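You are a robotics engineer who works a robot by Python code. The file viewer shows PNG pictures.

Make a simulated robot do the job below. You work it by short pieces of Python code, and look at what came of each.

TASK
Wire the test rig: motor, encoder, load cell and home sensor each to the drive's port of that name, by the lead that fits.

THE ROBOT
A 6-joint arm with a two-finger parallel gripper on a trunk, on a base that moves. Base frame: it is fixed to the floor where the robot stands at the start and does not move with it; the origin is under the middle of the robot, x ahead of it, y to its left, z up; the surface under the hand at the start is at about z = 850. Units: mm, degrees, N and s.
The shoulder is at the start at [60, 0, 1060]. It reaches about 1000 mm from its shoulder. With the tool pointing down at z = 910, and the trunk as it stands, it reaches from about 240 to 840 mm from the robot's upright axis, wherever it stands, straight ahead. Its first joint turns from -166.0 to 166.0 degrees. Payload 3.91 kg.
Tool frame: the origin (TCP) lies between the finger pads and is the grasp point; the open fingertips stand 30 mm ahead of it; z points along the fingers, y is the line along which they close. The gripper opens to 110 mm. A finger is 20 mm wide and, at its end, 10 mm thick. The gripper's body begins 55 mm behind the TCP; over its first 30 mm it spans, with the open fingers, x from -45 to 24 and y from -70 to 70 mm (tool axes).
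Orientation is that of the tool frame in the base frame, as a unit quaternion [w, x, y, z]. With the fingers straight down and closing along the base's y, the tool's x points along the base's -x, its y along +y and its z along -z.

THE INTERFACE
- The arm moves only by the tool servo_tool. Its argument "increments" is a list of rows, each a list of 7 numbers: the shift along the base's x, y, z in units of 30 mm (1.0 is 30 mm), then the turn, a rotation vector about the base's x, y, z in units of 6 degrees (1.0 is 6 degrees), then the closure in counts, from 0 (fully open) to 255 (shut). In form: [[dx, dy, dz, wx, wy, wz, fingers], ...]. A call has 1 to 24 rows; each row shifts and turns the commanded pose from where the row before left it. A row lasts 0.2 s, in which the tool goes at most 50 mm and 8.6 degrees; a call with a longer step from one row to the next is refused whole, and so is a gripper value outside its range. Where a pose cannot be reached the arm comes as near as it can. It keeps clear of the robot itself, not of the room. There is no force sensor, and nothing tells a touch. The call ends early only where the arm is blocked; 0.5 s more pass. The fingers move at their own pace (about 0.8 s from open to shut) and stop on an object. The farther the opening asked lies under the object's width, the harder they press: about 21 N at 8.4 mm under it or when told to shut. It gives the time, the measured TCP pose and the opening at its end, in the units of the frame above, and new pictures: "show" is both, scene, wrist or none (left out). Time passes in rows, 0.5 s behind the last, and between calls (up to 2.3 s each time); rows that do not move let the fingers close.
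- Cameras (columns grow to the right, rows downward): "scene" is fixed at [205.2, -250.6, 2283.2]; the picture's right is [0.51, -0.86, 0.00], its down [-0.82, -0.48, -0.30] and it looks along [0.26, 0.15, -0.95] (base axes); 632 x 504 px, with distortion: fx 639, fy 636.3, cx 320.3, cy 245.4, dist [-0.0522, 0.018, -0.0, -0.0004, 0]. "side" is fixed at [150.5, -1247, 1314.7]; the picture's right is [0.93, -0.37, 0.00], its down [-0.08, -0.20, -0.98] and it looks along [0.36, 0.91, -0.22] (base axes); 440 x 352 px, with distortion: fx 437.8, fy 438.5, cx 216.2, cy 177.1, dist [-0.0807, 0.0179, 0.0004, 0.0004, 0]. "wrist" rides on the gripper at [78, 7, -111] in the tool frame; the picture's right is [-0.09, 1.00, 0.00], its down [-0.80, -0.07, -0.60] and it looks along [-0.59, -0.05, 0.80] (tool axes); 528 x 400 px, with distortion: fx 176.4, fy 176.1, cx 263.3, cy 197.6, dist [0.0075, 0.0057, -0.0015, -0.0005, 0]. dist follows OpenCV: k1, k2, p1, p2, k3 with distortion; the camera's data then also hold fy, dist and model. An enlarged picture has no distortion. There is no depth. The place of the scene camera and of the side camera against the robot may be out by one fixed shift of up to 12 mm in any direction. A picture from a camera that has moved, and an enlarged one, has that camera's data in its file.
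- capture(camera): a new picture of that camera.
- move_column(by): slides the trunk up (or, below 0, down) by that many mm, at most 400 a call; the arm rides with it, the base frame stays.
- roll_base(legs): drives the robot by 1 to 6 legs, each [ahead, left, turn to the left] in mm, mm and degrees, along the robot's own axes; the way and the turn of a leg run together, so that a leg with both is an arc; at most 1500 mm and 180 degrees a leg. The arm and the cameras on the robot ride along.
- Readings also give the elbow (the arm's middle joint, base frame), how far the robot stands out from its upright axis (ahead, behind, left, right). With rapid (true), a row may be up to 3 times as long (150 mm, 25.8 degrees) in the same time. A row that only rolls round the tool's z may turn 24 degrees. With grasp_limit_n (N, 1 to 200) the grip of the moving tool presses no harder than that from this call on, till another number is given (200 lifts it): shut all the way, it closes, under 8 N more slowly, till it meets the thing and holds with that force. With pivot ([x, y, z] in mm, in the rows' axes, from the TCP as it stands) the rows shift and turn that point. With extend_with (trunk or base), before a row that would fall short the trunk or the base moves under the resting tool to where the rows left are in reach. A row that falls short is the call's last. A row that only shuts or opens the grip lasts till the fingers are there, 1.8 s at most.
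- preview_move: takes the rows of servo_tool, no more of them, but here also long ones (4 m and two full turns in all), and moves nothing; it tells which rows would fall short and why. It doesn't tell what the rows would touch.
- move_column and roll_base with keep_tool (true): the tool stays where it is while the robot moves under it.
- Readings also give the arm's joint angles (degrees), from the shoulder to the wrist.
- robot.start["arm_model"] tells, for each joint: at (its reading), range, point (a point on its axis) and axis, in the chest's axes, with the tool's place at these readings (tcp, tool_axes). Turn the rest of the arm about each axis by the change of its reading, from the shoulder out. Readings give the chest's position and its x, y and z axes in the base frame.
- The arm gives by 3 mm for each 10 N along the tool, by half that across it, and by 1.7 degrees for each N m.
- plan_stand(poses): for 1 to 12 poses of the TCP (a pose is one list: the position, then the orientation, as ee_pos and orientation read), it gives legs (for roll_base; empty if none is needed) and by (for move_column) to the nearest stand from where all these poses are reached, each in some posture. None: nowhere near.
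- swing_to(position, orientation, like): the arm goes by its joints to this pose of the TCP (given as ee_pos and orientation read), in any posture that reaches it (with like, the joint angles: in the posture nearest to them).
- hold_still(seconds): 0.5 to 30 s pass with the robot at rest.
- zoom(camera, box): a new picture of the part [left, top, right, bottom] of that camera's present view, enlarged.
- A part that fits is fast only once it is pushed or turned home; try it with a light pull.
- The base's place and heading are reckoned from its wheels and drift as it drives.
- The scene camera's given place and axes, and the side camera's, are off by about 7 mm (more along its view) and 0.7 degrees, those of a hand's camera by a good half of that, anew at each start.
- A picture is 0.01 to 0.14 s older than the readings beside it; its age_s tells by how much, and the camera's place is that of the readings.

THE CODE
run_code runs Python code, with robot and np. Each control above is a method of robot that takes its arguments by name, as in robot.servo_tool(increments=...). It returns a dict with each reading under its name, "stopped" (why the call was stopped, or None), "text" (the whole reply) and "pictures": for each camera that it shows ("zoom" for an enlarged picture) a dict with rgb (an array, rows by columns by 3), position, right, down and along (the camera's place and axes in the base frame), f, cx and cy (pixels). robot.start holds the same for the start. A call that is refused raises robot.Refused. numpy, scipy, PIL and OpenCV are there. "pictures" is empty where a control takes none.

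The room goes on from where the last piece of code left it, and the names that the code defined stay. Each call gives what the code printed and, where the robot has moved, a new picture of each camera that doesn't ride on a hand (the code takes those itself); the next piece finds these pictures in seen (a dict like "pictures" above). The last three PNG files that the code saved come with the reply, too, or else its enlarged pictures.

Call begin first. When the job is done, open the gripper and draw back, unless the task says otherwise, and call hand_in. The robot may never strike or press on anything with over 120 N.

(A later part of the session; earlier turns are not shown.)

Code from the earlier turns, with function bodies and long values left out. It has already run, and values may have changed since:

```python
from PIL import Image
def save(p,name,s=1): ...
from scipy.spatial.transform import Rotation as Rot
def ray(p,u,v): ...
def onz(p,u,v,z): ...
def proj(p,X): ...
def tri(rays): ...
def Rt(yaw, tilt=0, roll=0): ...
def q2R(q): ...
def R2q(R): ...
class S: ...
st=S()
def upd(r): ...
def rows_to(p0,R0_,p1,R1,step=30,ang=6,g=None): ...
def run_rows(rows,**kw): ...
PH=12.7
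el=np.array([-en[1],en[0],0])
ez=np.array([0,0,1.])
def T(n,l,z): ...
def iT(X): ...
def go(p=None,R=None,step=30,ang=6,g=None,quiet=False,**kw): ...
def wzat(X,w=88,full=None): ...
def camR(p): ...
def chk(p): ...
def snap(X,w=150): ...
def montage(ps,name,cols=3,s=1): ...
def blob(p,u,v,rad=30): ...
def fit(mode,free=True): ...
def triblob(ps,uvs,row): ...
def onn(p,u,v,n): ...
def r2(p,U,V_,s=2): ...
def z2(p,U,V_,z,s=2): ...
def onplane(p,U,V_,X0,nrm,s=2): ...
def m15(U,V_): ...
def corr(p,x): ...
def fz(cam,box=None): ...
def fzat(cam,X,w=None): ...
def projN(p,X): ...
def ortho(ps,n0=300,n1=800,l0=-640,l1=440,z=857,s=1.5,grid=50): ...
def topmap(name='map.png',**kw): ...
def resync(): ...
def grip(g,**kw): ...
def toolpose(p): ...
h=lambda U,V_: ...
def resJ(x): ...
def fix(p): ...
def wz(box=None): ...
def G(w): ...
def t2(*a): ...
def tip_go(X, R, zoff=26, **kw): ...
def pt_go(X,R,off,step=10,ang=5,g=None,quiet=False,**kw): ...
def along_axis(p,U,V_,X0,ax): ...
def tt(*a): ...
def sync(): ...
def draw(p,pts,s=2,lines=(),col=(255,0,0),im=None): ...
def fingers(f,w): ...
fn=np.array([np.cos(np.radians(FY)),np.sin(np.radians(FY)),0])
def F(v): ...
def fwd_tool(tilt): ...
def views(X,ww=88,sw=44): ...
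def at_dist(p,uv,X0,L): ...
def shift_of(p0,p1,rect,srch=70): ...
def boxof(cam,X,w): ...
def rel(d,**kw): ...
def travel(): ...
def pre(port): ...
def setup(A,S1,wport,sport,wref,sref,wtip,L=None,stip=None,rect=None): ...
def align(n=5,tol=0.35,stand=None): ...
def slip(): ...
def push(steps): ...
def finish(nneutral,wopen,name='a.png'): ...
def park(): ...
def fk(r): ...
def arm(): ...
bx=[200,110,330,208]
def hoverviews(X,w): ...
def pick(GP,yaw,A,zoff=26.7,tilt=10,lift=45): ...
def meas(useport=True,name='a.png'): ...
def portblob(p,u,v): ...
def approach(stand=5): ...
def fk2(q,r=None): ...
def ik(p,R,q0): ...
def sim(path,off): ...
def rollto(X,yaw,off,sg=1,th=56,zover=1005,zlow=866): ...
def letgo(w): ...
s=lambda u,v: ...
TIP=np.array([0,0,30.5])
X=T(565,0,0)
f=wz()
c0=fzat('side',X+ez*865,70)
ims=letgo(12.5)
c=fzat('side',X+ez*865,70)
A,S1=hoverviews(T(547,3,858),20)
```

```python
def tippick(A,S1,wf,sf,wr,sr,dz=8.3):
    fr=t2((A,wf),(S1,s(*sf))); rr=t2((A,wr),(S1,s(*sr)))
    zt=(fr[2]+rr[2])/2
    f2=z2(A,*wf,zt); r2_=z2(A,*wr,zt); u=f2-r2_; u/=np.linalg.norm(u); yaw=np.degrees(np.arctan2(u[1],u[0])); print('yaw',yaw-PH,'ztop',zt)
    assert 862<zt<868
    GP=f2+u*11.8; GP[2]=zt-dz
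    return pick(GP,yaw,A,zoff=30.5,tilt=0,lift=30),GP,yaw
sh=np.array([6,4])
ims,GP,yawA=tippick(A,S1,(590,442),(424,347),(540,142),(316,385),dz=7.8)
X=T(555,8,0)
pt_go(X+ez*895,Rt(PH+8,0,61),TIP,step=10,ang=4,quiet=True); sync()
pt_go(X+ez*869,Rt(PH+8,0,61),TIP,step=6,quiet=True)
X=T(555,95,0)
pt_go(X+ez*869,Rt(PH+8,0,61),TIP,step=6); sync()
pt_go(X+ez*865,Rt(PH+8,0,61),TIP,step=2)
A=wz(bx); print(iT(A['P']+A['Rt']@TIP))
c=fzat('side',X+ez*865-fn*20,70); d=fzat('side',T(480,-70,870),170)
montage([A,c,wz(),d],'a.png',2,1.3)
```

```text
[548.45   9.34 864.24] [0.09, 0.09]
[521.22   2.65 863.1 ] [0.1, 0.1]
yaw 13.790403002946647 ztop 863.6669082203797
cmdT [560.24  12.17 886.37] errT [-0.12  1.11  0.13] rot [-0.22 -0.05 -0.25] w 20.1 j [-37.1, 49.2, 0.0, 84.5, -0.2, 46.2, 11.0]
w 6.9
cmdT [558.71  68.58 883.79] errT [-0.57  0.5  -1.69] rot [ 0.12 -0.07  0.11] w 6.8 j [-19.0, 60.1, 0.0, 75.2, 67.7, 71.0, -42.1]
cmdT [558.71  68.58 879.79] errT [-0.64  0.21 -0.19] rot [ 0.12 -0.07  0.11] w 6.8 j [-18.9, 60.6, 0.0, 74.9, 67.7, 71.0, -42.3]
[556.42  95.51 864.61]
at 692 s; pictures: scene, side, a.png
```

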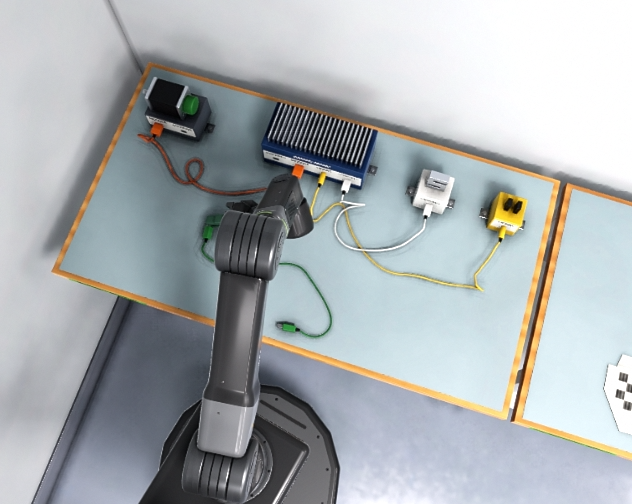

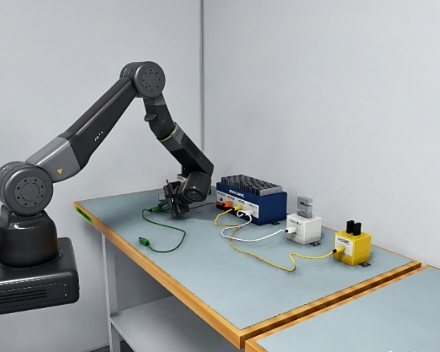

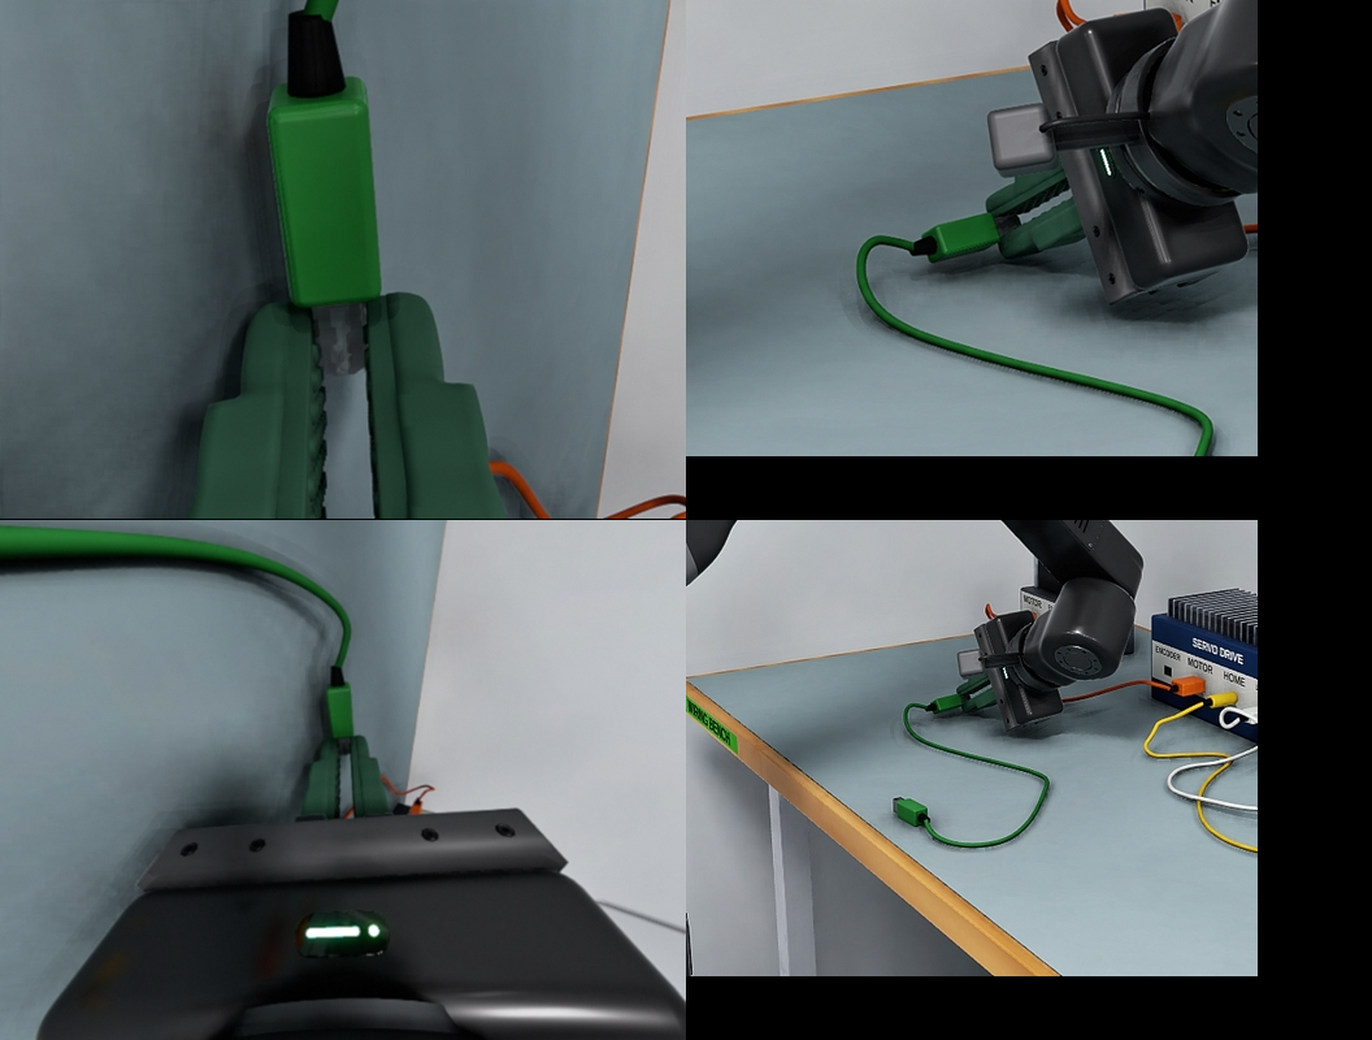

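```python
go(st.cp+[0,0,-3.5]+el*5,step=1.5)
A=wz(bx); print(iT(A['P']+A['Rt']@TIP),'corner z',(A['P']+A['Rt']@[24,-55,-55])[2])
X=T(555,100,0)
c0=fzat('side',X+ez*865-fn*20,70)
ims=letgo(12.0)
c=fzat('side',X+ez*865-fn*20,70)
montage([A,c0]+ims+[c],'a.png',3,1.15)
```

```text
cmdT [558.71  73.58 876.29] errT [ 0.71 -3.35  0.41] rot [ 0.12 -0.07  0.11] w 6.8 j [-19.1, 60.9, 0.0, 74.7, 67.9, 70.8, -42.3]
[555.16  96.25 862.58] corner z 855.6740882509641
10.8
at 698 s; pictures: scene, side, a.png
```

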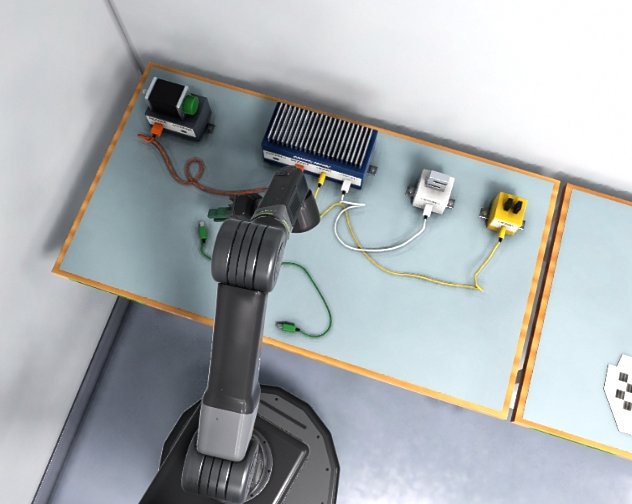

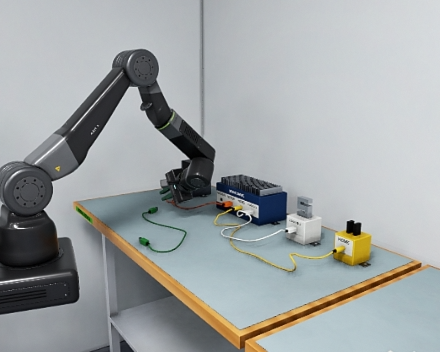

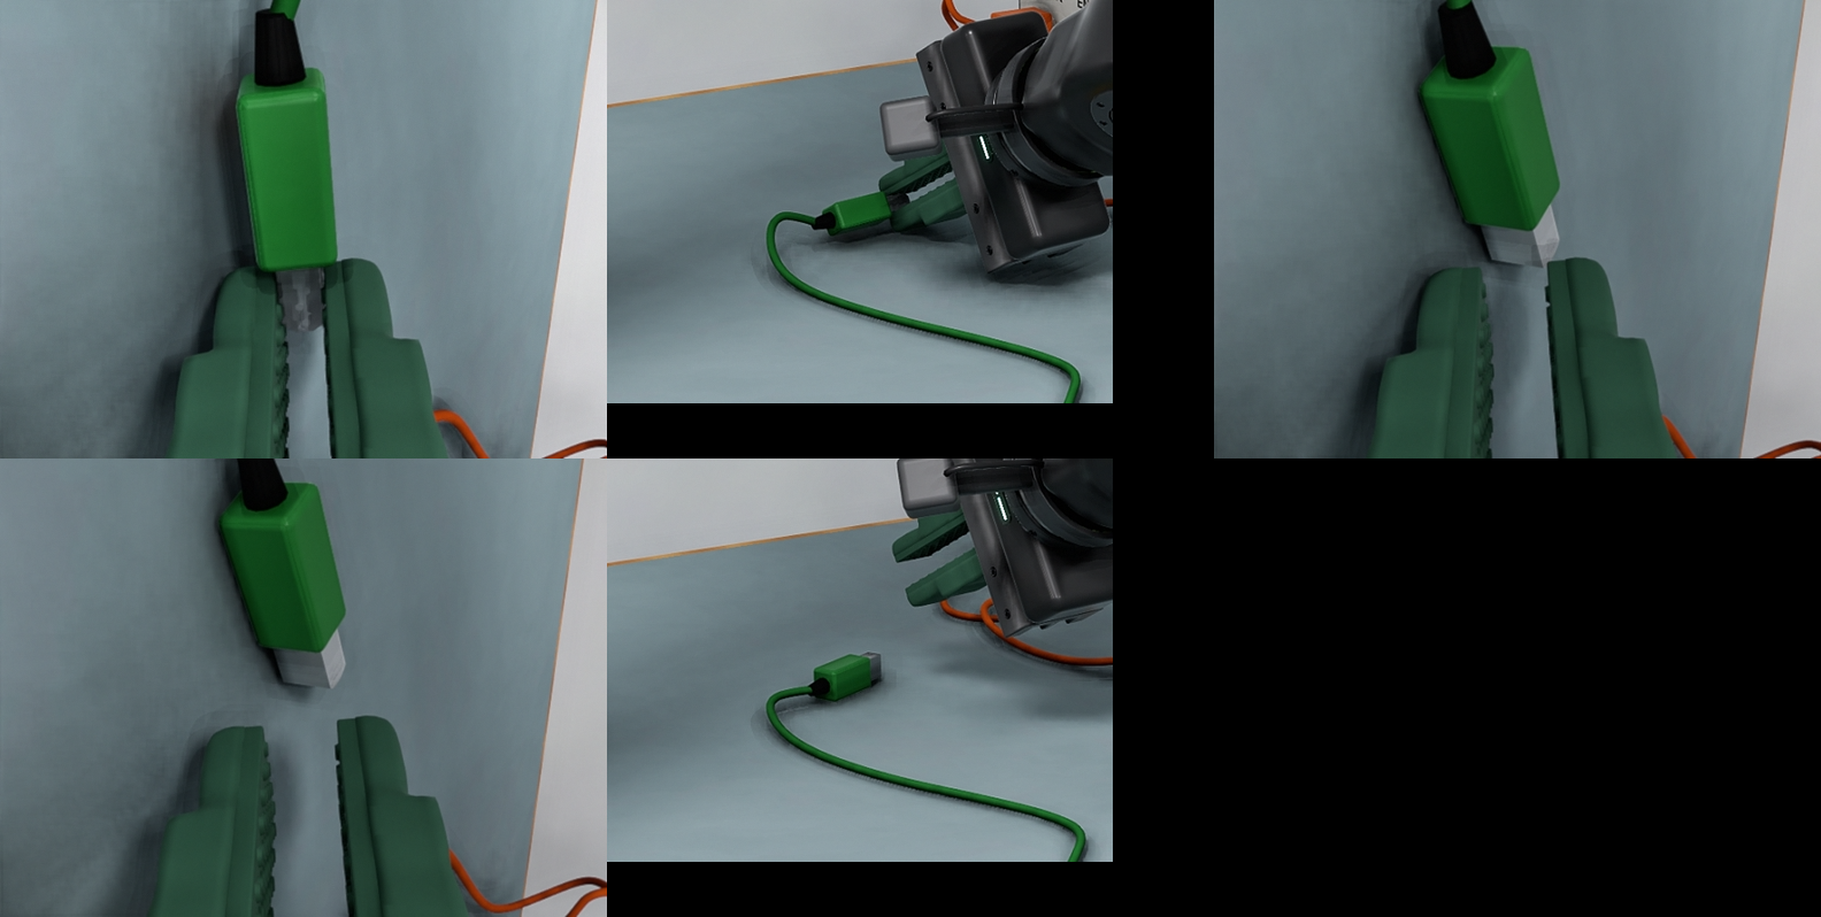

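```python
import itertools
def hull(w):
    P=[]
    for sx,sy in itertools.product((-1,1),(-1,1)):
        P+=[(sx*10,sy*(w/2+11),30,'tip'),(sx*10,sy*w/2,30,'pad'),(sx*11,sy*(w/2+16),7,'step')]
        for z in (-55,-85): P.append((24 if sx>0 else -45,sy*56,z,'body'))
        for z in (-93,-129): P.append((78+sx*20,7+sy*20,z,'cam'))
    return np.array([p[:3] for p in P],float),[p[3] for p in P]
def clear(P,R,w,zt=849.5):
    H,nm=hull(w); z=(P+H@R.T)[:,2]-zt; d={}
    for a,b in zip(nm,z): d[a]=round(float(min(d.get(a,1e9),b)),1)
    d['wrist']=round(float((P+R@[0,0,-205])[2]-zt-60),1)
    return d
rx=lambda a: Rot.from_euler('x',a,degrees=True).as_matrix(); ry=lambda a: Rot.from_euler('y',a,degrees=True).as_matrix(); rz=lambda a: Rot.from_euler('z',a,degrees=True).as_matrix()
kink=22
for t in (0,20,35,50):
  for lam in (0,-10):
    for p in (0,8):
        R=Rt(-kink,t,lam)
        # plug frame: origin front face centre, on edge, axis 8.25 up
        g=np.array([-42,0,0])+28*np.array([-np.cos(np.radians(kink)),np.sin(np.radians(kink)),-0.06])
        # contact point in tool: above lowest (rear) corner
        dep=2.0 if t==0 else 3.5
        c=np.array([0,0,30-dep]) if t==0 else np.array([10,0,30])+Rt(0,t).T@np.array([0,0,dep])
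        P=g-R@c
        c0=clear(P+[0,0,8.25],R,11,0)
        M=ry(p)@rx(90); 
        c1=clear(M@P+[0,0,7],M@R,9,0)
        print(t,lam,p,'pick',{k:c0[k] for k in('tip','pad')},'end',c1)
```

```text
0 0 0 pick {'tip': 4.6, 'pad': 4.6} end {'tip': -0.6, 'pad': 9.6, 'step': -5.6, 'body': -51.3, 'cam': 27.2, 'wrist': -42.5}
0 0 8 pick {'tip': 4.6, 'pad': 4.6} end {'tip': 8.4, 'pad': 17.9, 'step': 3.6, 'body': -44.2, 'cam': 44.6, 'wrist': -33.2}
0 -10 0 pick {'tip': 1.7, 'pad': 3.6} end {'tip': -0.7, 'pad': 9.3, 'step': -2.0, 'body': -37.1, 'cam': 46.8, 'wrist': -5.0}
0 -10 8 pick {'tip': 1.7, 'pad': 3.6} end {'tip': 8.3, 'pad': 17.7, 'step': 7.0, 'body': -30.9, 'cam': 63.0, 'wrist': 1.9}
20 0 0 pick {'tip': 3.1, 'pad': 3.1} end {'tip': -3.9, 'pad': 6.3, 'step': -6.0, 'body': -42.9, 'cam': 38.1, 'wrist': -15.9}
20 0 8 pick {'tip': 3.1, 'pad': 3.1} end {'tip': 4.0, 'pad': 13.6, 'step': 3.2, 'body': -33.0, 'cam': 59.2, 'wrist': 2.3}
20 -10 0 pick {'tip': 0.3, 'pad': 2.2} end {'tip': -3.2, 'pad': 6.9, 'step': -1.6, 'body': -26.8, 'cam': 53.7, 'wrist': 19.6}
20 -10 8 pick {'tip': 0.3, 'pad': 2.2} end {'tip': 4.7, 'pad': 14.1, 'step': 7.2, 'body': -17.9, 'cam': 73.7, 'wrist': 35.5}
35 0 0 pick {'tip': 3.1, 'pad': 3.1} end {'tip': -3.0, 'pad': 7.2, 'step': -3.0, 'body': -33.0, 'cam': 46.6, 'wrist': 4.9}
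35 0 8 pick {'tip': 3.1, 'pad': 3.1} end {'tip': 5.2, 'pad': 14.8, 'step': 7.1, 'body': -19.8, 'cam': 70.5, 'wrist': 30.1}
35 -10 0 pick {'tip': 0.3, 'pad': 2.2} end {'tip': -1.5, 'pad': 8.5, 'step': 1.7, 'body': -16.5, 'cam': 58.0, 'wrist': 36.3}
35 -10 8 pick {'tip': 0.3, 'pad': 2.2} end {'tip': 6.6, 'pad': 16.0, 'step': 11.5, 'body': -4.4, 'cam': 81.2, 'wrist': 59.4}
50 0 0 pick {'tip': 3.1, 'pad': 3.1} end {'tip': -1.7, 'pad': 8.5, 'step': 0.0, 'body': -23.3, 'cam': 52.3, 'wrist': 22.5}
50 0 8 pick {'tip': 3.1, 'pad': 3.1} end {'tip': 7.0, 'pad': 16.5, 'step': 11.2, 'body': -6.8, 'cam': 78.1, 'wrist': 53.6}
50 -10 0 pick {'tip': 0.3, 'pad': 2.2} end {'tip': 0.4, 'pad': 10.5, 'step': 4.7, 'body': -7.5, 'cam': 58.7, 'wrist': 47.5}
50 -10 8 pick {'tip': 0.3, 'pad': 2.2} end {'tip': 9.0, 'pad': 18.4, 'step': 15.5, 'body': 8.0, 'cam': 84.1, 'wrist': 77.0}
at 698 s; pictures: none, as the robot has not moved
```

```python
pt_go(T(540,100,940),Rt(PH+8,0,56),TIP,step=15,quiet=True,g=G(12))
pt_go(T(520,100,940),Rt(PH+8,15),TIP,step=15,ang=5,quiet=True)
pt_go(T(535,108,895),Rt(PH+8,15),TIP,step=15); sync()
A=wzat(T(500,95,856),170); S1=fzat('side',T(510,95,870),60)
Image.fromarray(draw(A,fingers(A,12))).save('a.png'); Image.fromarray(draw(S1,fingers(A,12))).save('b.png')
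print([proj(S1,Y)*2+.5 for Y in fingers(A,12)])
```

```text
cmdT [527.18 106.9  924.46] errT [-1.2  -2.69 -0.56] rot [-0.31  0.23 -0.17] w 12.1 j [-50.3, 42.4, 0.0, 94.6, -14.5, 30.9, 41.4]
[array([559.54, 216.89]), array([527.46, 205.94]), array([496.2, 250.2]), array([464.29, 238.97])]
at 704 s; pictures: scene, side, a.png, b.png
```

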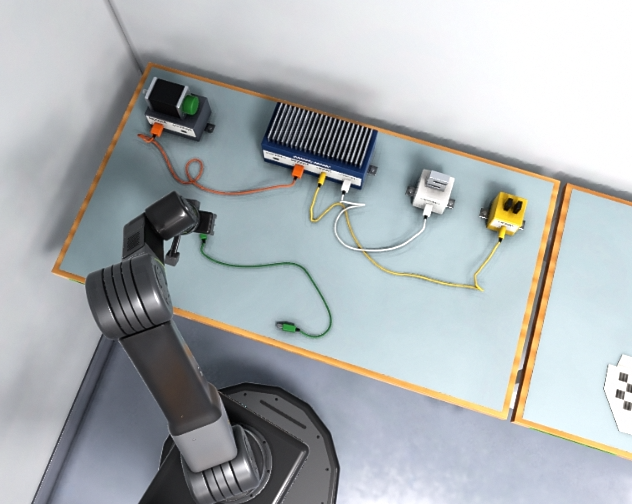

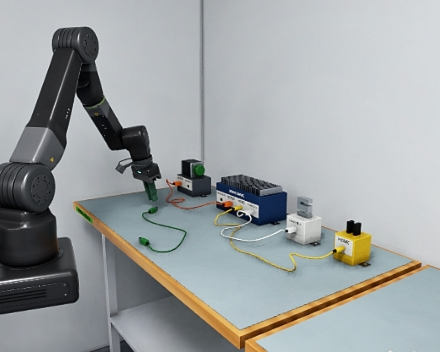

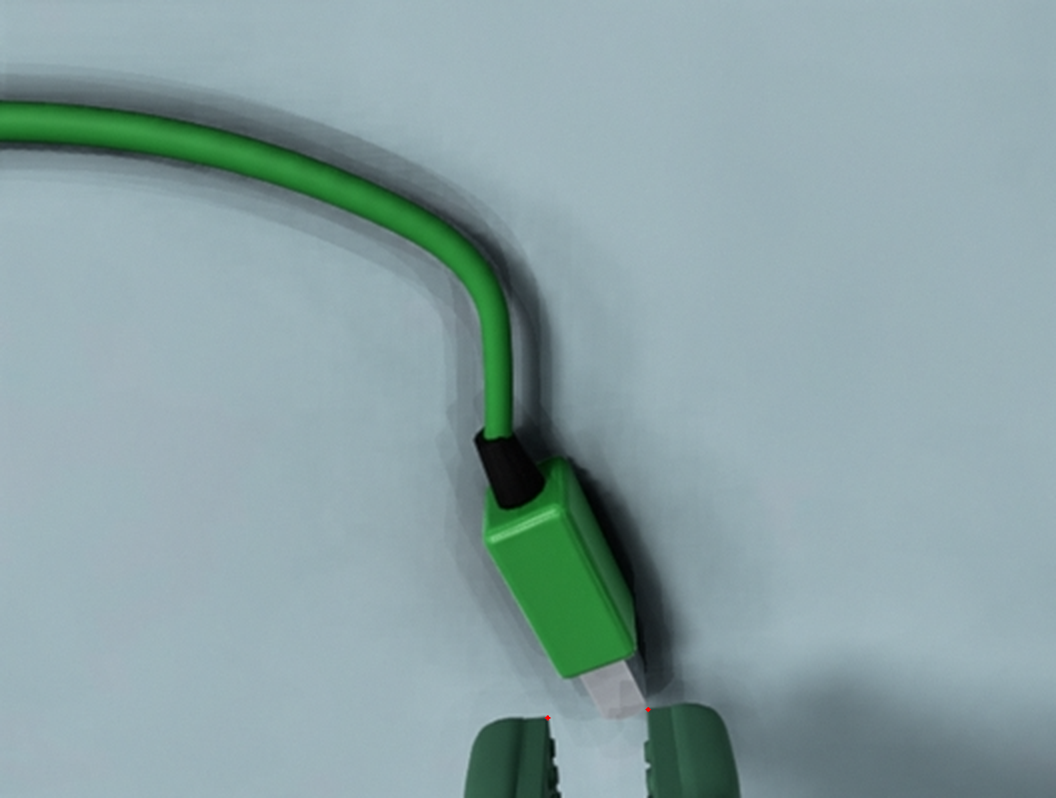

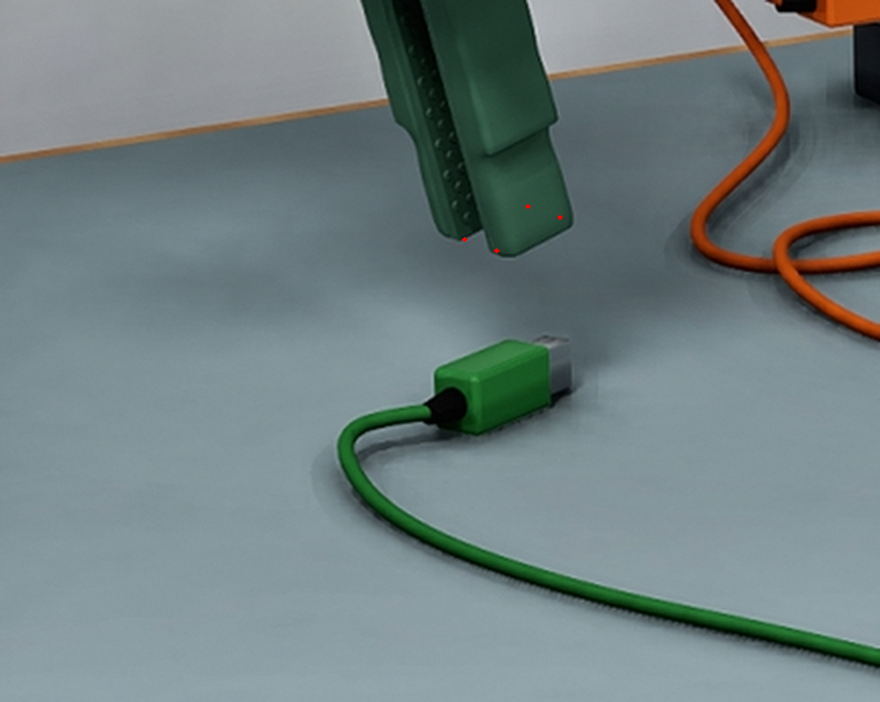

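```python
sh=np.array([4,0])
be=t2((A,(498,440)),(S1,s(428,412)))
fr=t2((A,(600,667)),(S1,s(530,343))); rr=t2((A,(527,523)),(S1,s(457,376)))
def curvept(wuv,poly):
    best=None
    for a,b in zip(poly[:-1],poly[1:]):
        for k in np.linspace(0,1,15):
            q=np.array(a)*(1-k)+np.array(b)*k
            Xq,e=tri([r2(A,*wuv),r2(S1,*s(*q))])
            if best is None or e[0]<best[0]: best=(e[0],Xq)
    return best
poly=[(428,412),(400,415),(375,419),(356,427),(346,440),(347,460),(358,483),(380,505),(410,526),(450,548)]
# match by known height: intersect wrist rays with planes and project in the side view
for wuv in [(498,400),(497,360),(495,320),(485,285),(460,250),(400,212),(300,170)]:
    out=[]
    for z in (851,853,855,857,859):
        Y=z2(A,*wuv,z); out.append(tuple((proj(S1,Y)*2+.5-sh).round()))
    print(wuv,iT(z2(A,*wuv,856)),[(int(a),int(b)) for a,b in out])
```

```text
[504.92  90.9  857.37] [0.67, 0.67]
[539.92 107.1  864.52] [0.0, 0.0]
[514.47  95.06 863.56] [0.26, 0.26]
(498, 400) [500.56  90.75 856.  ] [(425, 437), (421, 430), (417, 423), (412, 416), (408, 408)]
(497, 360) [495.05  90.69 856.  ] [(404, 441), (400, 434), (396, 427), (392, 419), (388, 412)]
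(495, 320) [489.85  90.5  856.  ] [(384, 445), (380, 438), (376, 431), (372, 423), (369, 416)]
(485, 285) [485.57  89.28 856.  ] [(369, 450), (366, 442), (362, 435), (358, 427), (355, 420)]
(460, 250) [481.58  86.24 856.  ] [(359, 456), (355, 448), (352, 441), (349, 433), (345, 426)]
(400, 212) [477.63  79.08 856.  ] [(356, 467), (353, 459), (350, 451), (346, 443), (343, 436)]
(300, 170) [473.68  67.59 856.  ] [(362, 483), (359, 475), (355, 466), (352, 458), (348, 450)]
at 704 s; pictures: none, as the robot has not moved
```

```python
kink=25
def tailplan(t,lam,Th,p,sg_=17,dep=3.5):
    R=Rt(-kink,t,lam)
    g=np.array([-42,0,0])+sg_*np.array([-np.cos(np.radians(kink)),np.sin(np.radians(kink)),0])
    c=np.array([10,0,30])+Rt(0,t).T@np.array([0,0,dep])
    P=g-R@c
    c0=clear(P+[0,0,8.25],R,10,0)
    M=ry(p)@rx(Th)
    B=np.array([[x,y,z] for x in(0,-30) for y in(-7,7) for z in(-8.25,8.25)]+[[12,y,z] for y in(-4,4) for z in(-5.8,5.8)])
    zz=(B@M.T)[:,2]; dz=-zz.min()
    c1=clear(M@P+[0,0,dz],M@R,9,0)
    return c0,c1,c,R,M
for t in (30,40):
  for lam in (-8,-14):
    for Th in (75,82,90):
      for p in (4,8,12):
        c0,c1,c,R,M=tailplan(t,lam,Th,p)
        if min(c1.values())>0: print(t,lam,Th,p,'pick',{k:c0[k] for k in('tip','cam')},'end',{k:c1[k] for k in('tip','step','body','wrist')})
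```

```text
30 -8 75 4 pick {'tip': 2.6, 'cam': 62.9} end {'tip': 1.7, 'step': 10.3, 'body': 9.0, 'wrist': 87.5}
30 -8 75 8 pick {'tip': 2.6, 'cam': 62.9} end {'tip': 5.0, 'step': 14.3, 'body': 13.9, 'wrist': 96.5}
30 -8 75 12 pick {'tip': 2.6, 'cam': 62.9} end {'tip': 8.3, 'step': 18.2, 'body': 18.7, 'wrist': 104.7}
30 -8 82 12 pick {'tip': 2.6, 'cam': 62.9} end {'tip': 6.2, 'step': 13.7, 'body': 4.9, 'wrist': 82.0}
30 -14 75 4 pick {'tip': 1.0, 'cam': 59.0} end {'tip': 2.9, 'step': 13.4, 'body': 19.4, 'wrist': 104.2}
30 -14 75 8 pick {'tip': 1.0, 'cam': 59.0} end {'tip': 6.2, 'step': 17.3, 'body': 23.9, 'wrist': 112.5}
30 -14 75 12 pick {'tip': 1.0, 'cam': 59.0} end {'tip': 9.4, 'step': 21.1, 'body': 28.2, 'wrist': 119.9}
30 -14 82 4 pick {'tip': 1.0, 'cam': 59.0} end {'tip': 0.6, 'step': 8.7, 'body': 5.1, 'wrist': 82.0}
30 -14 82 8 pick {'tip': 1.0, 'cam': 59.0} end {'tip': 3.9, 'step': 12.6, 'body': 9.7, 'wrist': 90.5}
30 -14 82 12 pick {'tip': 1.0, 'cam': 59.0} end {'tip': 7.2, 'step': 16.5, 'body': 14.2, 'wrist': 98.1}
40 -8 75 4 pick {'tip': 2.6, 'cam': 38.3} end {'tip': 3.7, 'step': 13.1, 'body': 17.1, 'wrist': 95.5}
40 -8 75 8 pick {'tip': 2.6, 'cam': 38.3} end {'tip': 7.1, 'step': 17.4, 'body': 23.0, 'wrist': 106.7}
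40 -8 75 12 pick {'tip': 2.6, 'cam': 38.3} end {'tip': 10.5, 'step': 21.7, 'body': 28.8, 'wrist': 117.1}
40 -8 82 4 pick {'tip': 2.6, 'cam': 38.3} end {'tip': 1.2, 'step': 8.5, 'body': 3.3, 'wrist': 75.3}
40 -8 82 8 pick {'tip': 2.6, 'cam': 38.3} end {'tip': 4.7, 'step': 12.8, 'body': 9.3, 'wrist': 86.7}
40 -8 82 12 pick {'tip': 2.6, 'cam': 38.3} end {'tip': 8.1, 'step': 17.1, 'body': 15.3, 'wrist': 97.3}
40 -14 75 4 pick {'tip': 1.0, 'cam': 34.9} end {'tip': 5.1, 'step': 16.2, 'body': 27.4, 'wrist': 110.4}
40 -14 75 8 pick {'tip': 1.0, 'cam': 34.9} end {'tip': 8.5, 'step': 20.4, 'body': 32.9, 'wrist': 121.0}
40 -14 75 12 pick {'tip': 1.0, 'cam': 34.9} end {'tip': 11.9, 'step': 24.5, 'body': 38.3, 'wrist': 130.7}
40 -14 82 4 pick {'tip': 1.0, 'cam': 34.9} end {'tip': 2.5, 'step': 11.5, 'body': 13.4, 'wrist': 91.1}
40 -14 82 8 pick {'tip': 1.0, 'cam': 34.9} end {'tip': 5.9, 'step': 15.7, 'body': 19.0, 'wrist': 101.7}
40 -14 82 12 pick {'tip': 1.0, 'cam': 34.9} end {'tip': 9.3, 'step': 19.9, 'body': 24.5, 'wrist': 111.6}
40 -14 90 8 pick {'tip': 1.0, 'cam': 34.9} end {'tip': 3.0, 'step': 10.2, 'body': 2.9, 'wrist': 77.3}
40 -14 90 12 pick {'tip': 1.0, 'cam': 34.9} end {'tip': 6.4, 'step': 14.5, 'body': 8.7, 'wrist': 87.5}
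at 704 s; pictures: none, as the robot has not moved
```

```python
c0,c1,CT,Rp,Mp=tailplan(40,-12,82,6); print(c0,c1,CT)
yawP=PH+25.0
Rpick=rz(yawP)@Rp
Gc=T(488.5,90.6,857.6)
def Rfin(psi,Th=82,p=6): return rz(PH+psi)@ry(p)@rx(Th)@Rp
for psi in (40,65):
    print(psi); sim([(Gc+[0,0,30],Rpick),(Gc,Rpick),(Gc+[0,0,60],Rpick),(T(490,110,920),Rfin(psi,40)),(T(490,110,920),Rfin(psi,100)),(T(490,110,870),Rfin(psi))],CT)
pt_go(Gc+[0,0,28],Rpick,CT,step=8,ang=4,g=G(10.5)); sync()
A=wz(bx); S1=fzat('side',T(500,95,870),50)
Image.fromarray(draw(A,list(fingers(A,10.5))+[Gc,be])).save('a.png'); Image.fromarray(draw(S1,list(fingers(A,10.5))+[Gc,be])).save('b.png')
```

```text
{'tip': 1.5, 'pad': 3.8, 'step': 17.1, 'body': 48.1, 'cam': 36.0, 'wrist': 127.2} {'tip': 3.8, 'pad': 12.6, 'step': 12.6, 'body': 12.9, 'cam': 88.5, 'wrist': 91.4} [ 7.75  0.   27.32]
40
q [ -54.   44.    0.  117. -102.   34.  133.] maxstep 24.0 min|j6| 22.0 e 0.2 wrist [ 345.  129. 1067.] fore [ 309.   79. 1046.]
q [ -53.   48.    0.  117. -109.   35.  140.] maxstep 4.0 min|j6| 34.0 e 0.0 wrist [ 345.  129. 1037.] fore [ 313.   74. 1021.]
q [-55.  40.   0. 117. -94.  34. 125.] maxstep 8.0 min|j6| 34.0 e 0.0 wrist [ 345.  129. 1097.] fore [ 305.   85. 1071.]
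q [-43.  36.   0.  98.  32.  27.  -4.] maxstep 44.0 min|j6| 9.0 e 0.2 wrist [ 446.   18. 1129.] fore [ 439.   78. 1154.]
q [-19.  56.   0.  84.  75.  77. -25.] maxstep 7.0 min|j6| 27.0 e 0.0 wrist [ 532. -106.  994.] fore [ 578.  -84. 1035.]
q [-23.  54.   0.  86.  69.  62. -31.] maxstep 6.0 min|j6| 62.0 e 0.0 wrist [ 518.  -80. 1000.] fore [ 561.  -49. 1039.]
65
q [ -54.   44.    0.  117. -102.   34.  133.] maxstep 24.0 min|j6| 22.0 e 0.2 wrist [ 345.  129. 1067.] fore [ 309.   79. 1046.]
q [ -53.   48.    0.  117. -109.   35.  140.] maxstep 4.0 min|j6| 34.0 e 0.0 wrist [ 345.  129. 1037.] fore [ 313.   74. 1021.]
q [-55.  40.   0. 117. -94.  34. 125.] maxstep 8.0 min|j6| 34.0 e 0.0 wrist [ 345.  129. 1097.] fore [ 305.   85. 1071.]
q [-38.  39.   0.  91.  36.  42. -32.] maxstep 49.0 min|j6| 9.0 e 0.0 wrist [ 489.    8. 1129.] fore [ 488.   66. 1159.]
q [-23.  62.   0.  68.  60.  94. -21.] maxstep 5.0 min|j6| 42.0 e 0.0 wrist [620. -68. 994.] fore [ 649.  -30. 1037.]
q [-26.  60.   0.  73.  53.  79. -31.] maxstep 6.0 min|j6| 79.0 e 0.0 wrist [ 596.  -51. 1000.] fore [ 621.   -5. 1039.]
cmdT [476.88  95.99 910.94] errT [ 2.06  1.92 -0.34] rot [0.46 0.06 0.06] w 10.0 j [-54.0, 44.1, 0.0, 116.9, -102.4, 33.4, 133.7]
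at 706 s; pictures: scene, side, a.png, b.png
```

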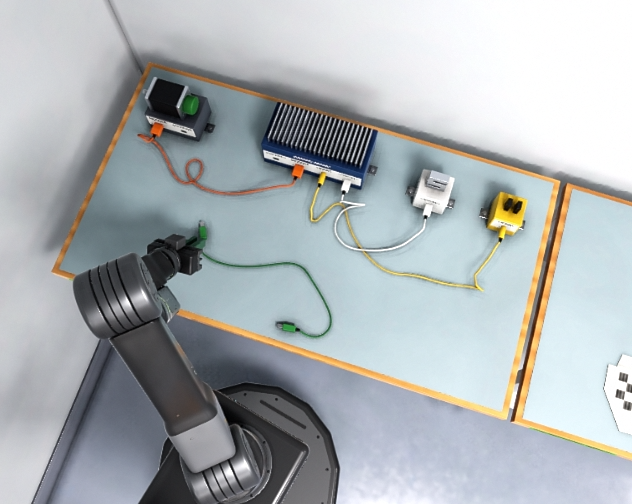

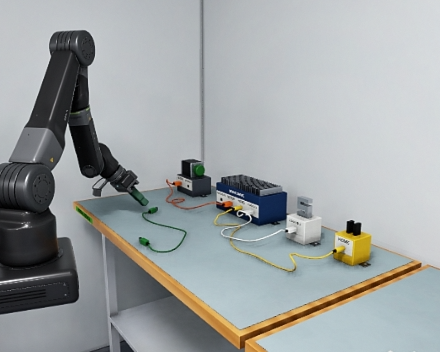

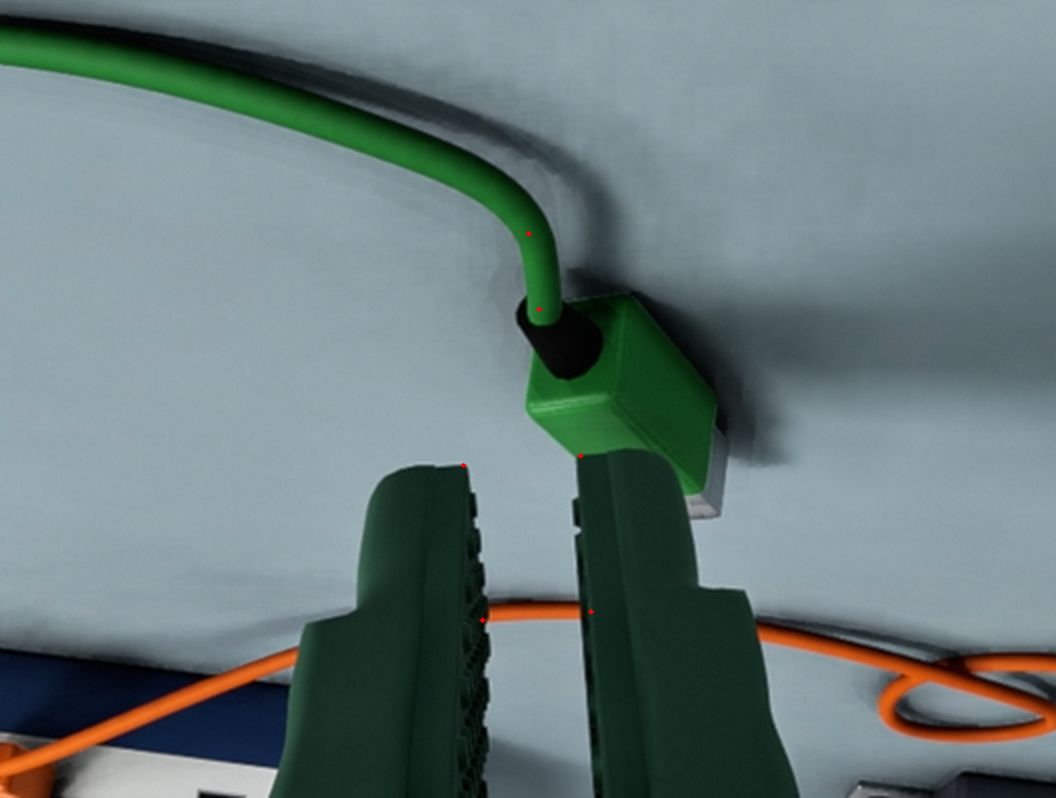

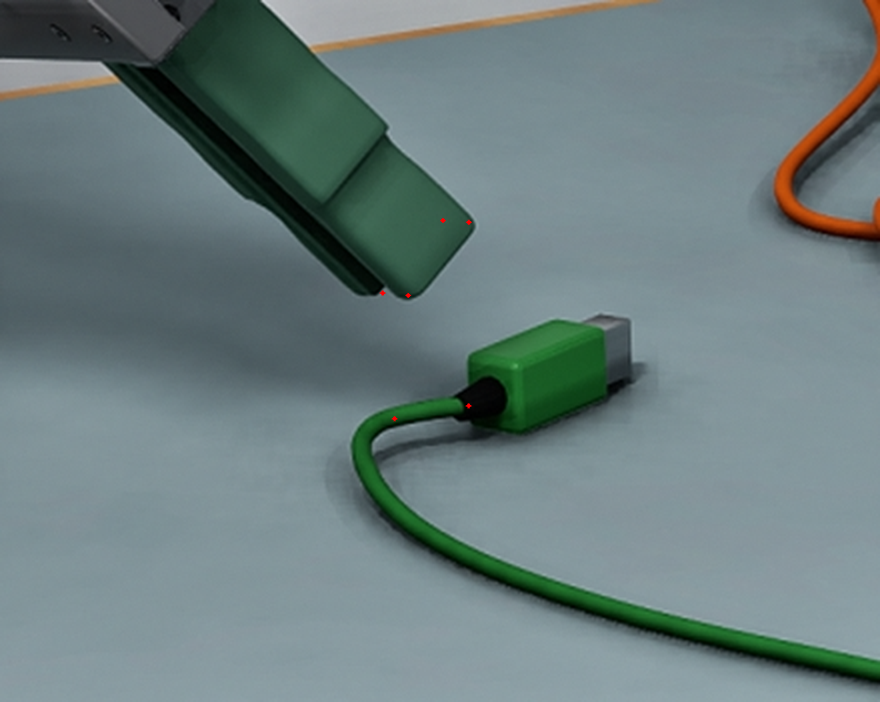

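```python
Gc=T(490.5,91.2,857.6)
pt_go(Gc+[0,0,10],Rpick,CT,step=4,quiet=True); sync()
pt_go(Gc,Rpick,CT,step=2)
a=wz(bx); print(iT(a['P']+a['Rt']@CT), clear(a['P'],a['Rt'],10))
sa=fzat('side',T(500,95,865),50)
print('w',grip(255)); b=wz(bx)
go(st.cp+[0,0,25],step=5,quiet=True); c=wz(bx); sc=fzat('side',T(500,95,875),50)
montage([a,sa,b,c,sc],'a.png',3,1.15)
sim([(Gc+[0,0,70],Rpick),(T(490,100,930),Rfin(30,0,30)),(T(490,110,930),Rfin(45,50,30)),(T(490,110,930),Rfin(60,95,10)),(T(490,110,870),Rfin(60))],CT)
```

```text
cmdT [478.88  96.59 882.94] errT [ 0.16  0.37 -0.54] rot [-0.15 -0.01  0.08] w 10.0 j [-52.9, 48.3, 0.0, 116.6, -108.6, 34.5, 139.8]
[490.47  90.4  857.89] {'tip': 1.6, 'pad': 3.9, 'step': 17.1, 'body': 47.9, 'cam': 36.0, 'wrist': 127.1}
w 3.4
q [-56.  38.   0. 117. -91.  34. 122.] maxstep 6.0 min|j6| 33.0 e 0.0 wrist [ 347.  129. 1107.] fore [ 305.   88. 1079.]
q [-59.  42.   0.  94. -32.  52.  52.] maxstep 14.0 min|j6| 33.0 e 0.0 wrist [ 435.  178. 1142.] fore [ 377.  197. 1118.]
q [-41.  43.   0.  81.  21.  61.  12.] maxstep 7.0 min|j6| 51.0 e 0.0 wrist [ 540.   53. 1150.] fore [ 522.  112. 1169.]
q [-24.  57.   0.  72.  58.  88. -17.] maxstep 5.0 min|j6| 61.0 e 0.0 wrist [ 602.  -68. 1028.] fore [ 630.  -28. 1071.]
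q [-25.  59.   0.  75.  56.  75. -30.] maxstep 6.0 min|j6| 75.0 e 0.0 wrist [ 582.  -59. 1000.] fore [ 610.  -16. 1039.]
at 711 s; pictures: scene, side, a.png
```

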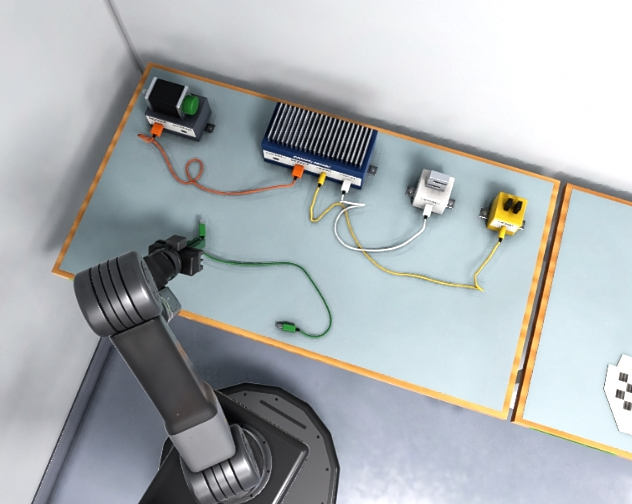

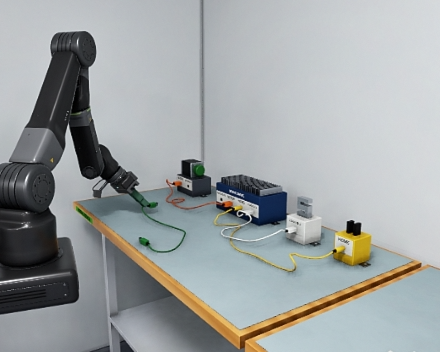

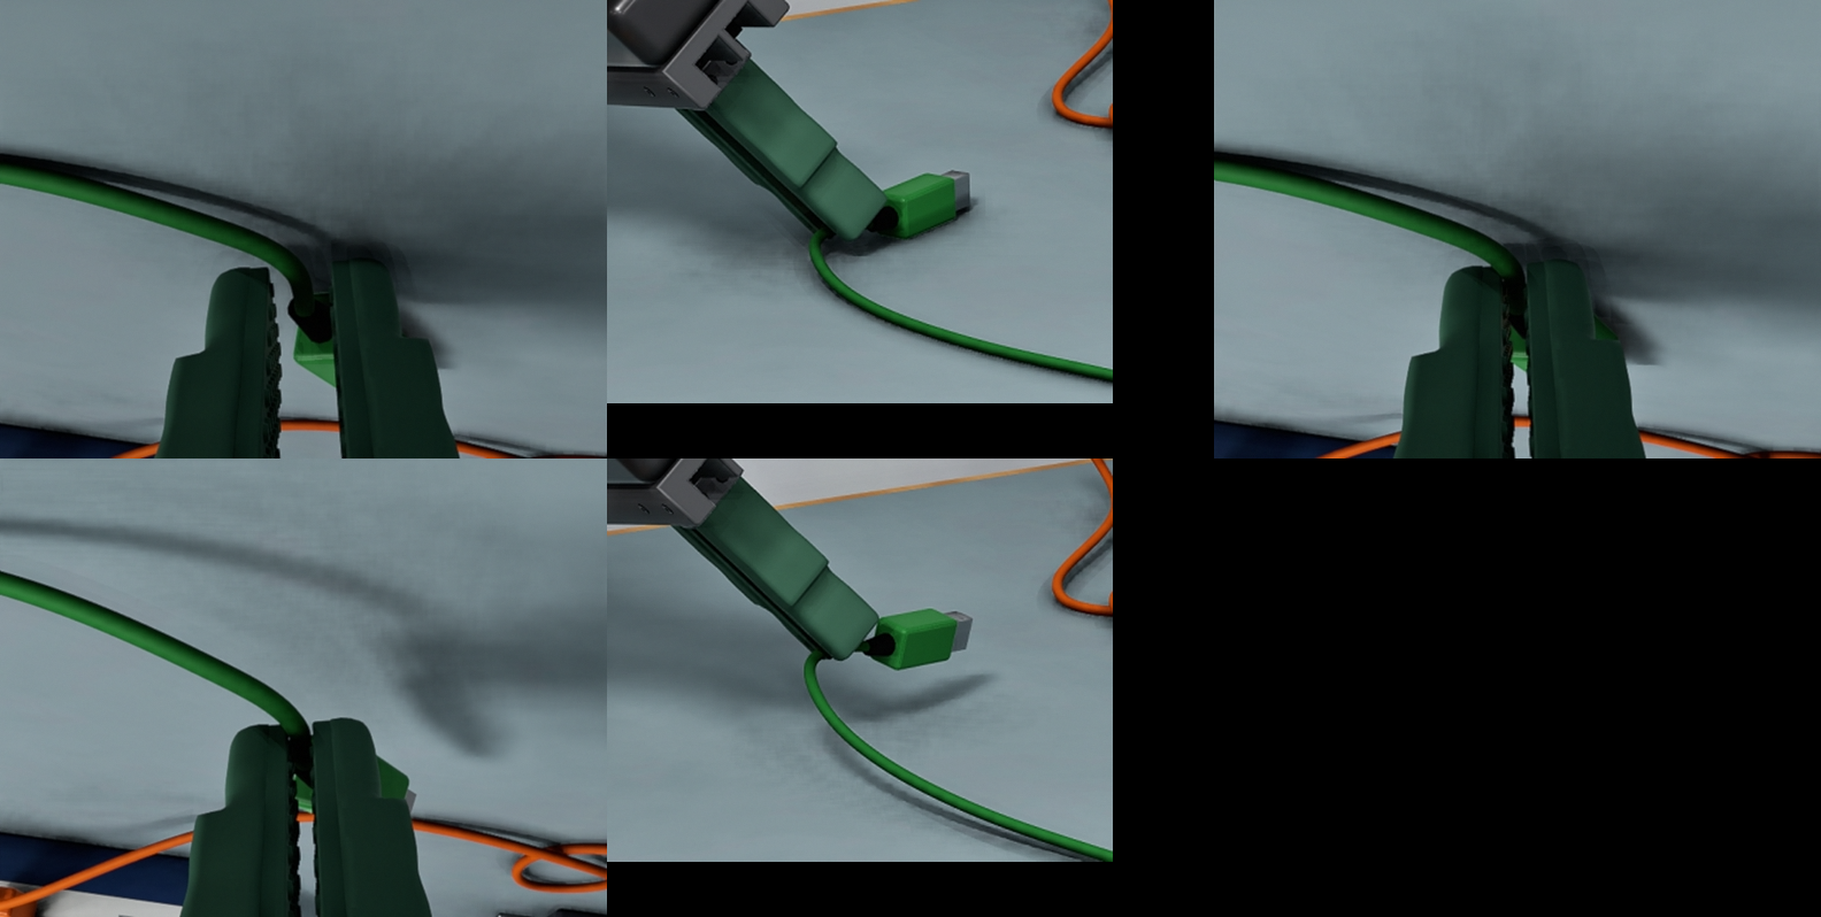

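```python
for Xq,Rq in [(Gc+[0,0,70],Rpick),(T(490,100,935),Rfin(30,0,30)),(T(490,110,935),Rfin(45,50,30)),(T(490,110,935),Rfin(60,95,10)),(T(490,120,892),Rfin(60,84,6))]:
    pt_go(Xq,Rq,CT,step=8,ang=3.5,quiet=True)
sync(); a=wz(bx); print(iT(a['P']+a['Rt']@CT),clear(a['P'],a['Rt'],4))
montage([a,wz(),fzat('side',T(505,130,880),70),fzat('scene',T(505,130,880),110)],'a.png',2,1.3)
```

```text
[490.84 119.51 891.7 ] {'tip': 26.5, 'pad': 35.4, 'step': 34.9, 'body': 31.2, 'cam': 108.4, 'wrist': 108.4}
at 723 s; pictures: scene, side, a.png
```

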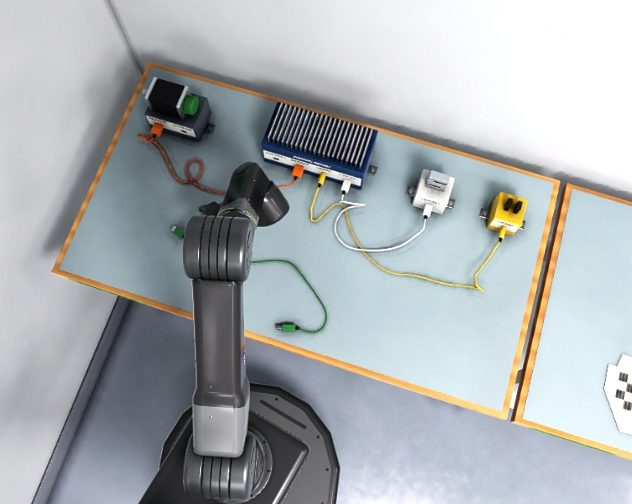

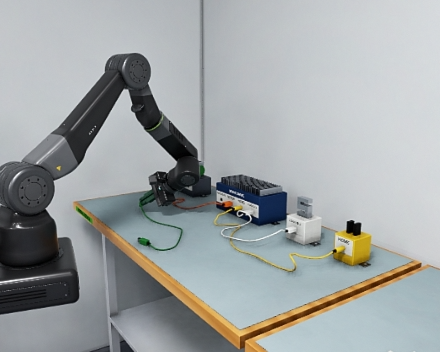

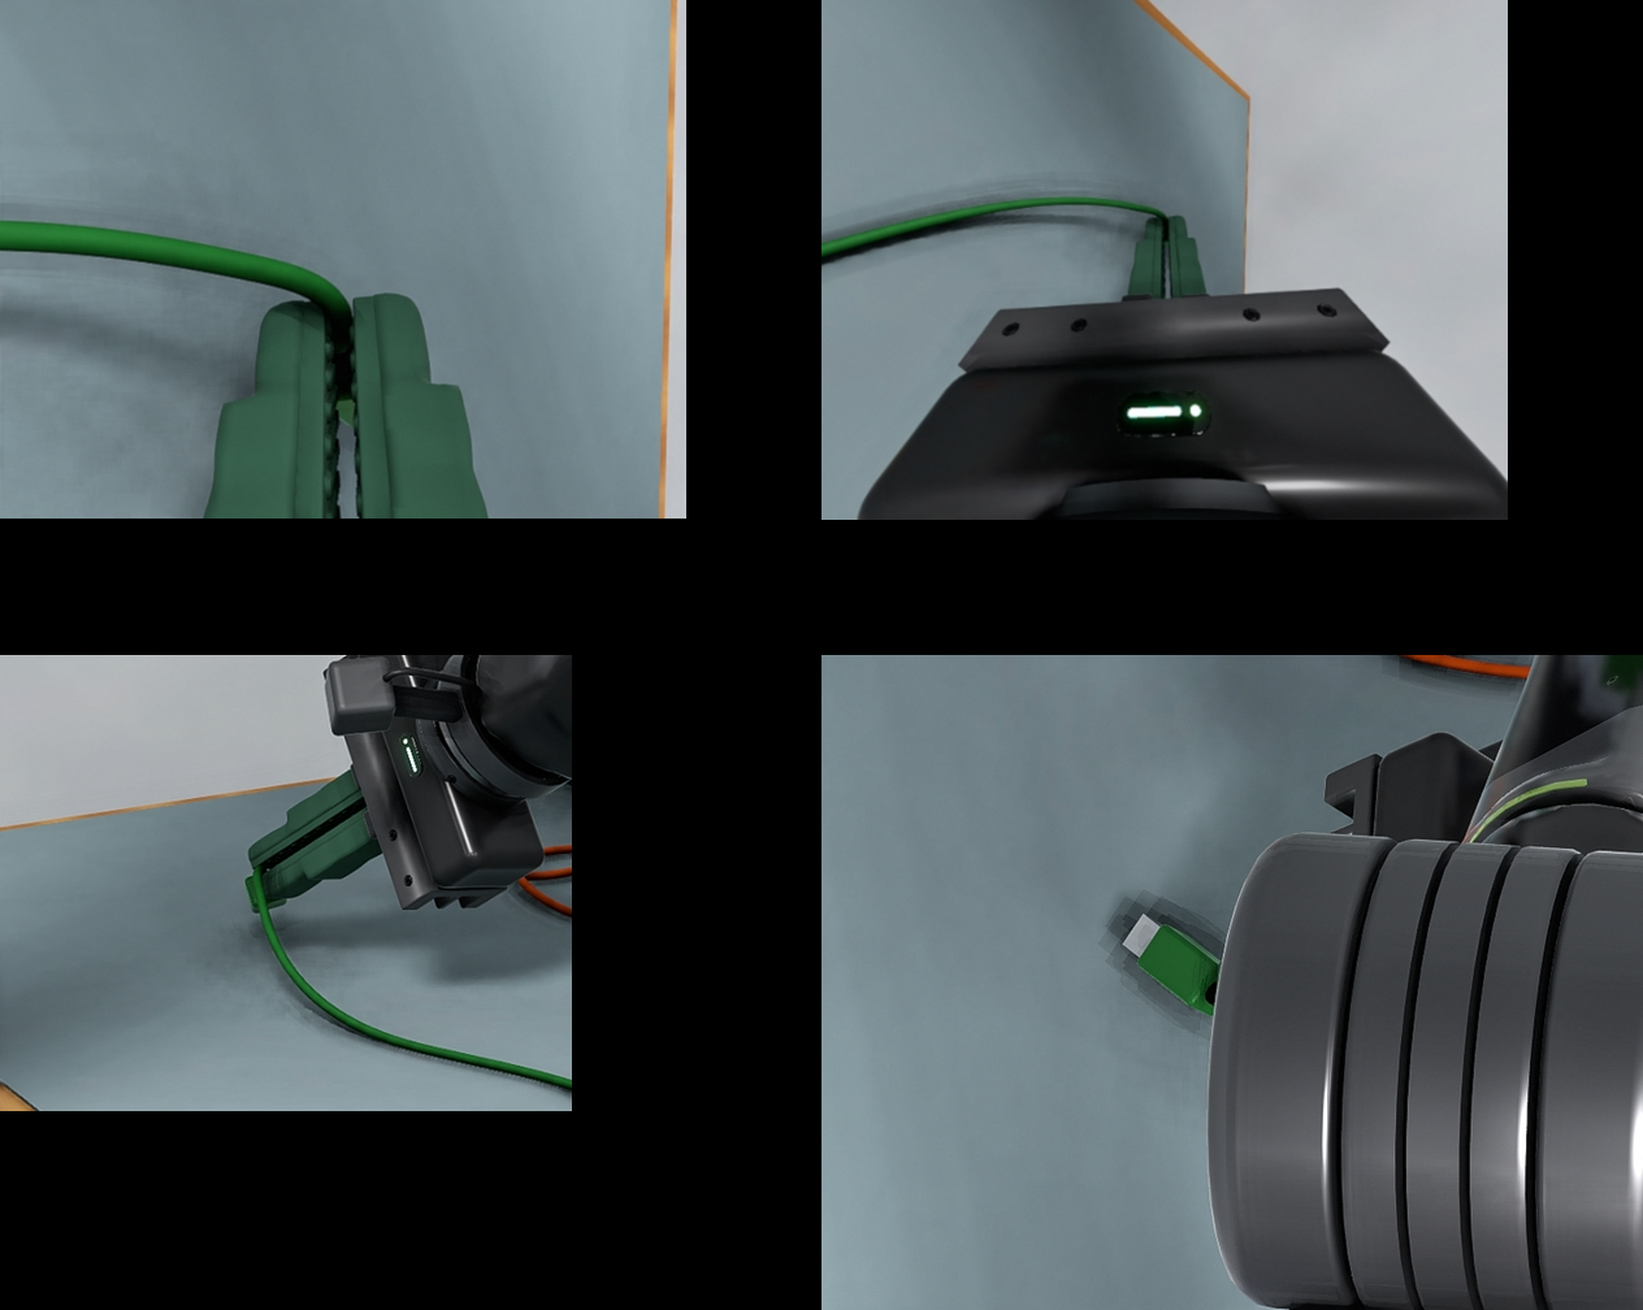

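```python
up=np.array([np.cos(np.radians(PH+62)),np.sin(np.radians(PH+62)),0])
pt_go(T(490,120,878)-up*4,Rfin(60,84,6),CT,step=2,quiet=True); sync()
pt_go(T(490,120,871)-up*6,Rfin(60,84,6),CT,step=1.5)
a=wz(bx); print(iT(a['P']+a['Rt']@CT),clear(a['P'],a['Rt'],4))
montage([a,wz(),fzat('side',T(505,130,865),50),fzat('scene',T(505,130,860),106)],'a.png',2,1.3)
```

```text
cmdT [504.67  96.62 884.18] errT [ 1.16 -0.88 -0.38] rot [0.   0.19 0.01] w 3.2 j [-25.6, 58.9, 0.0, 75.4, 57.0, 76.4, -29.8]
[487.37 113.64 871.34] {'tip': 6.0, 'pad': 15.0, 'step': 14.2, 'body': 9.7, 'cam': 87.3, 'wrist': 86.2}
at 726 s; pictures: scene, side, a.png
```

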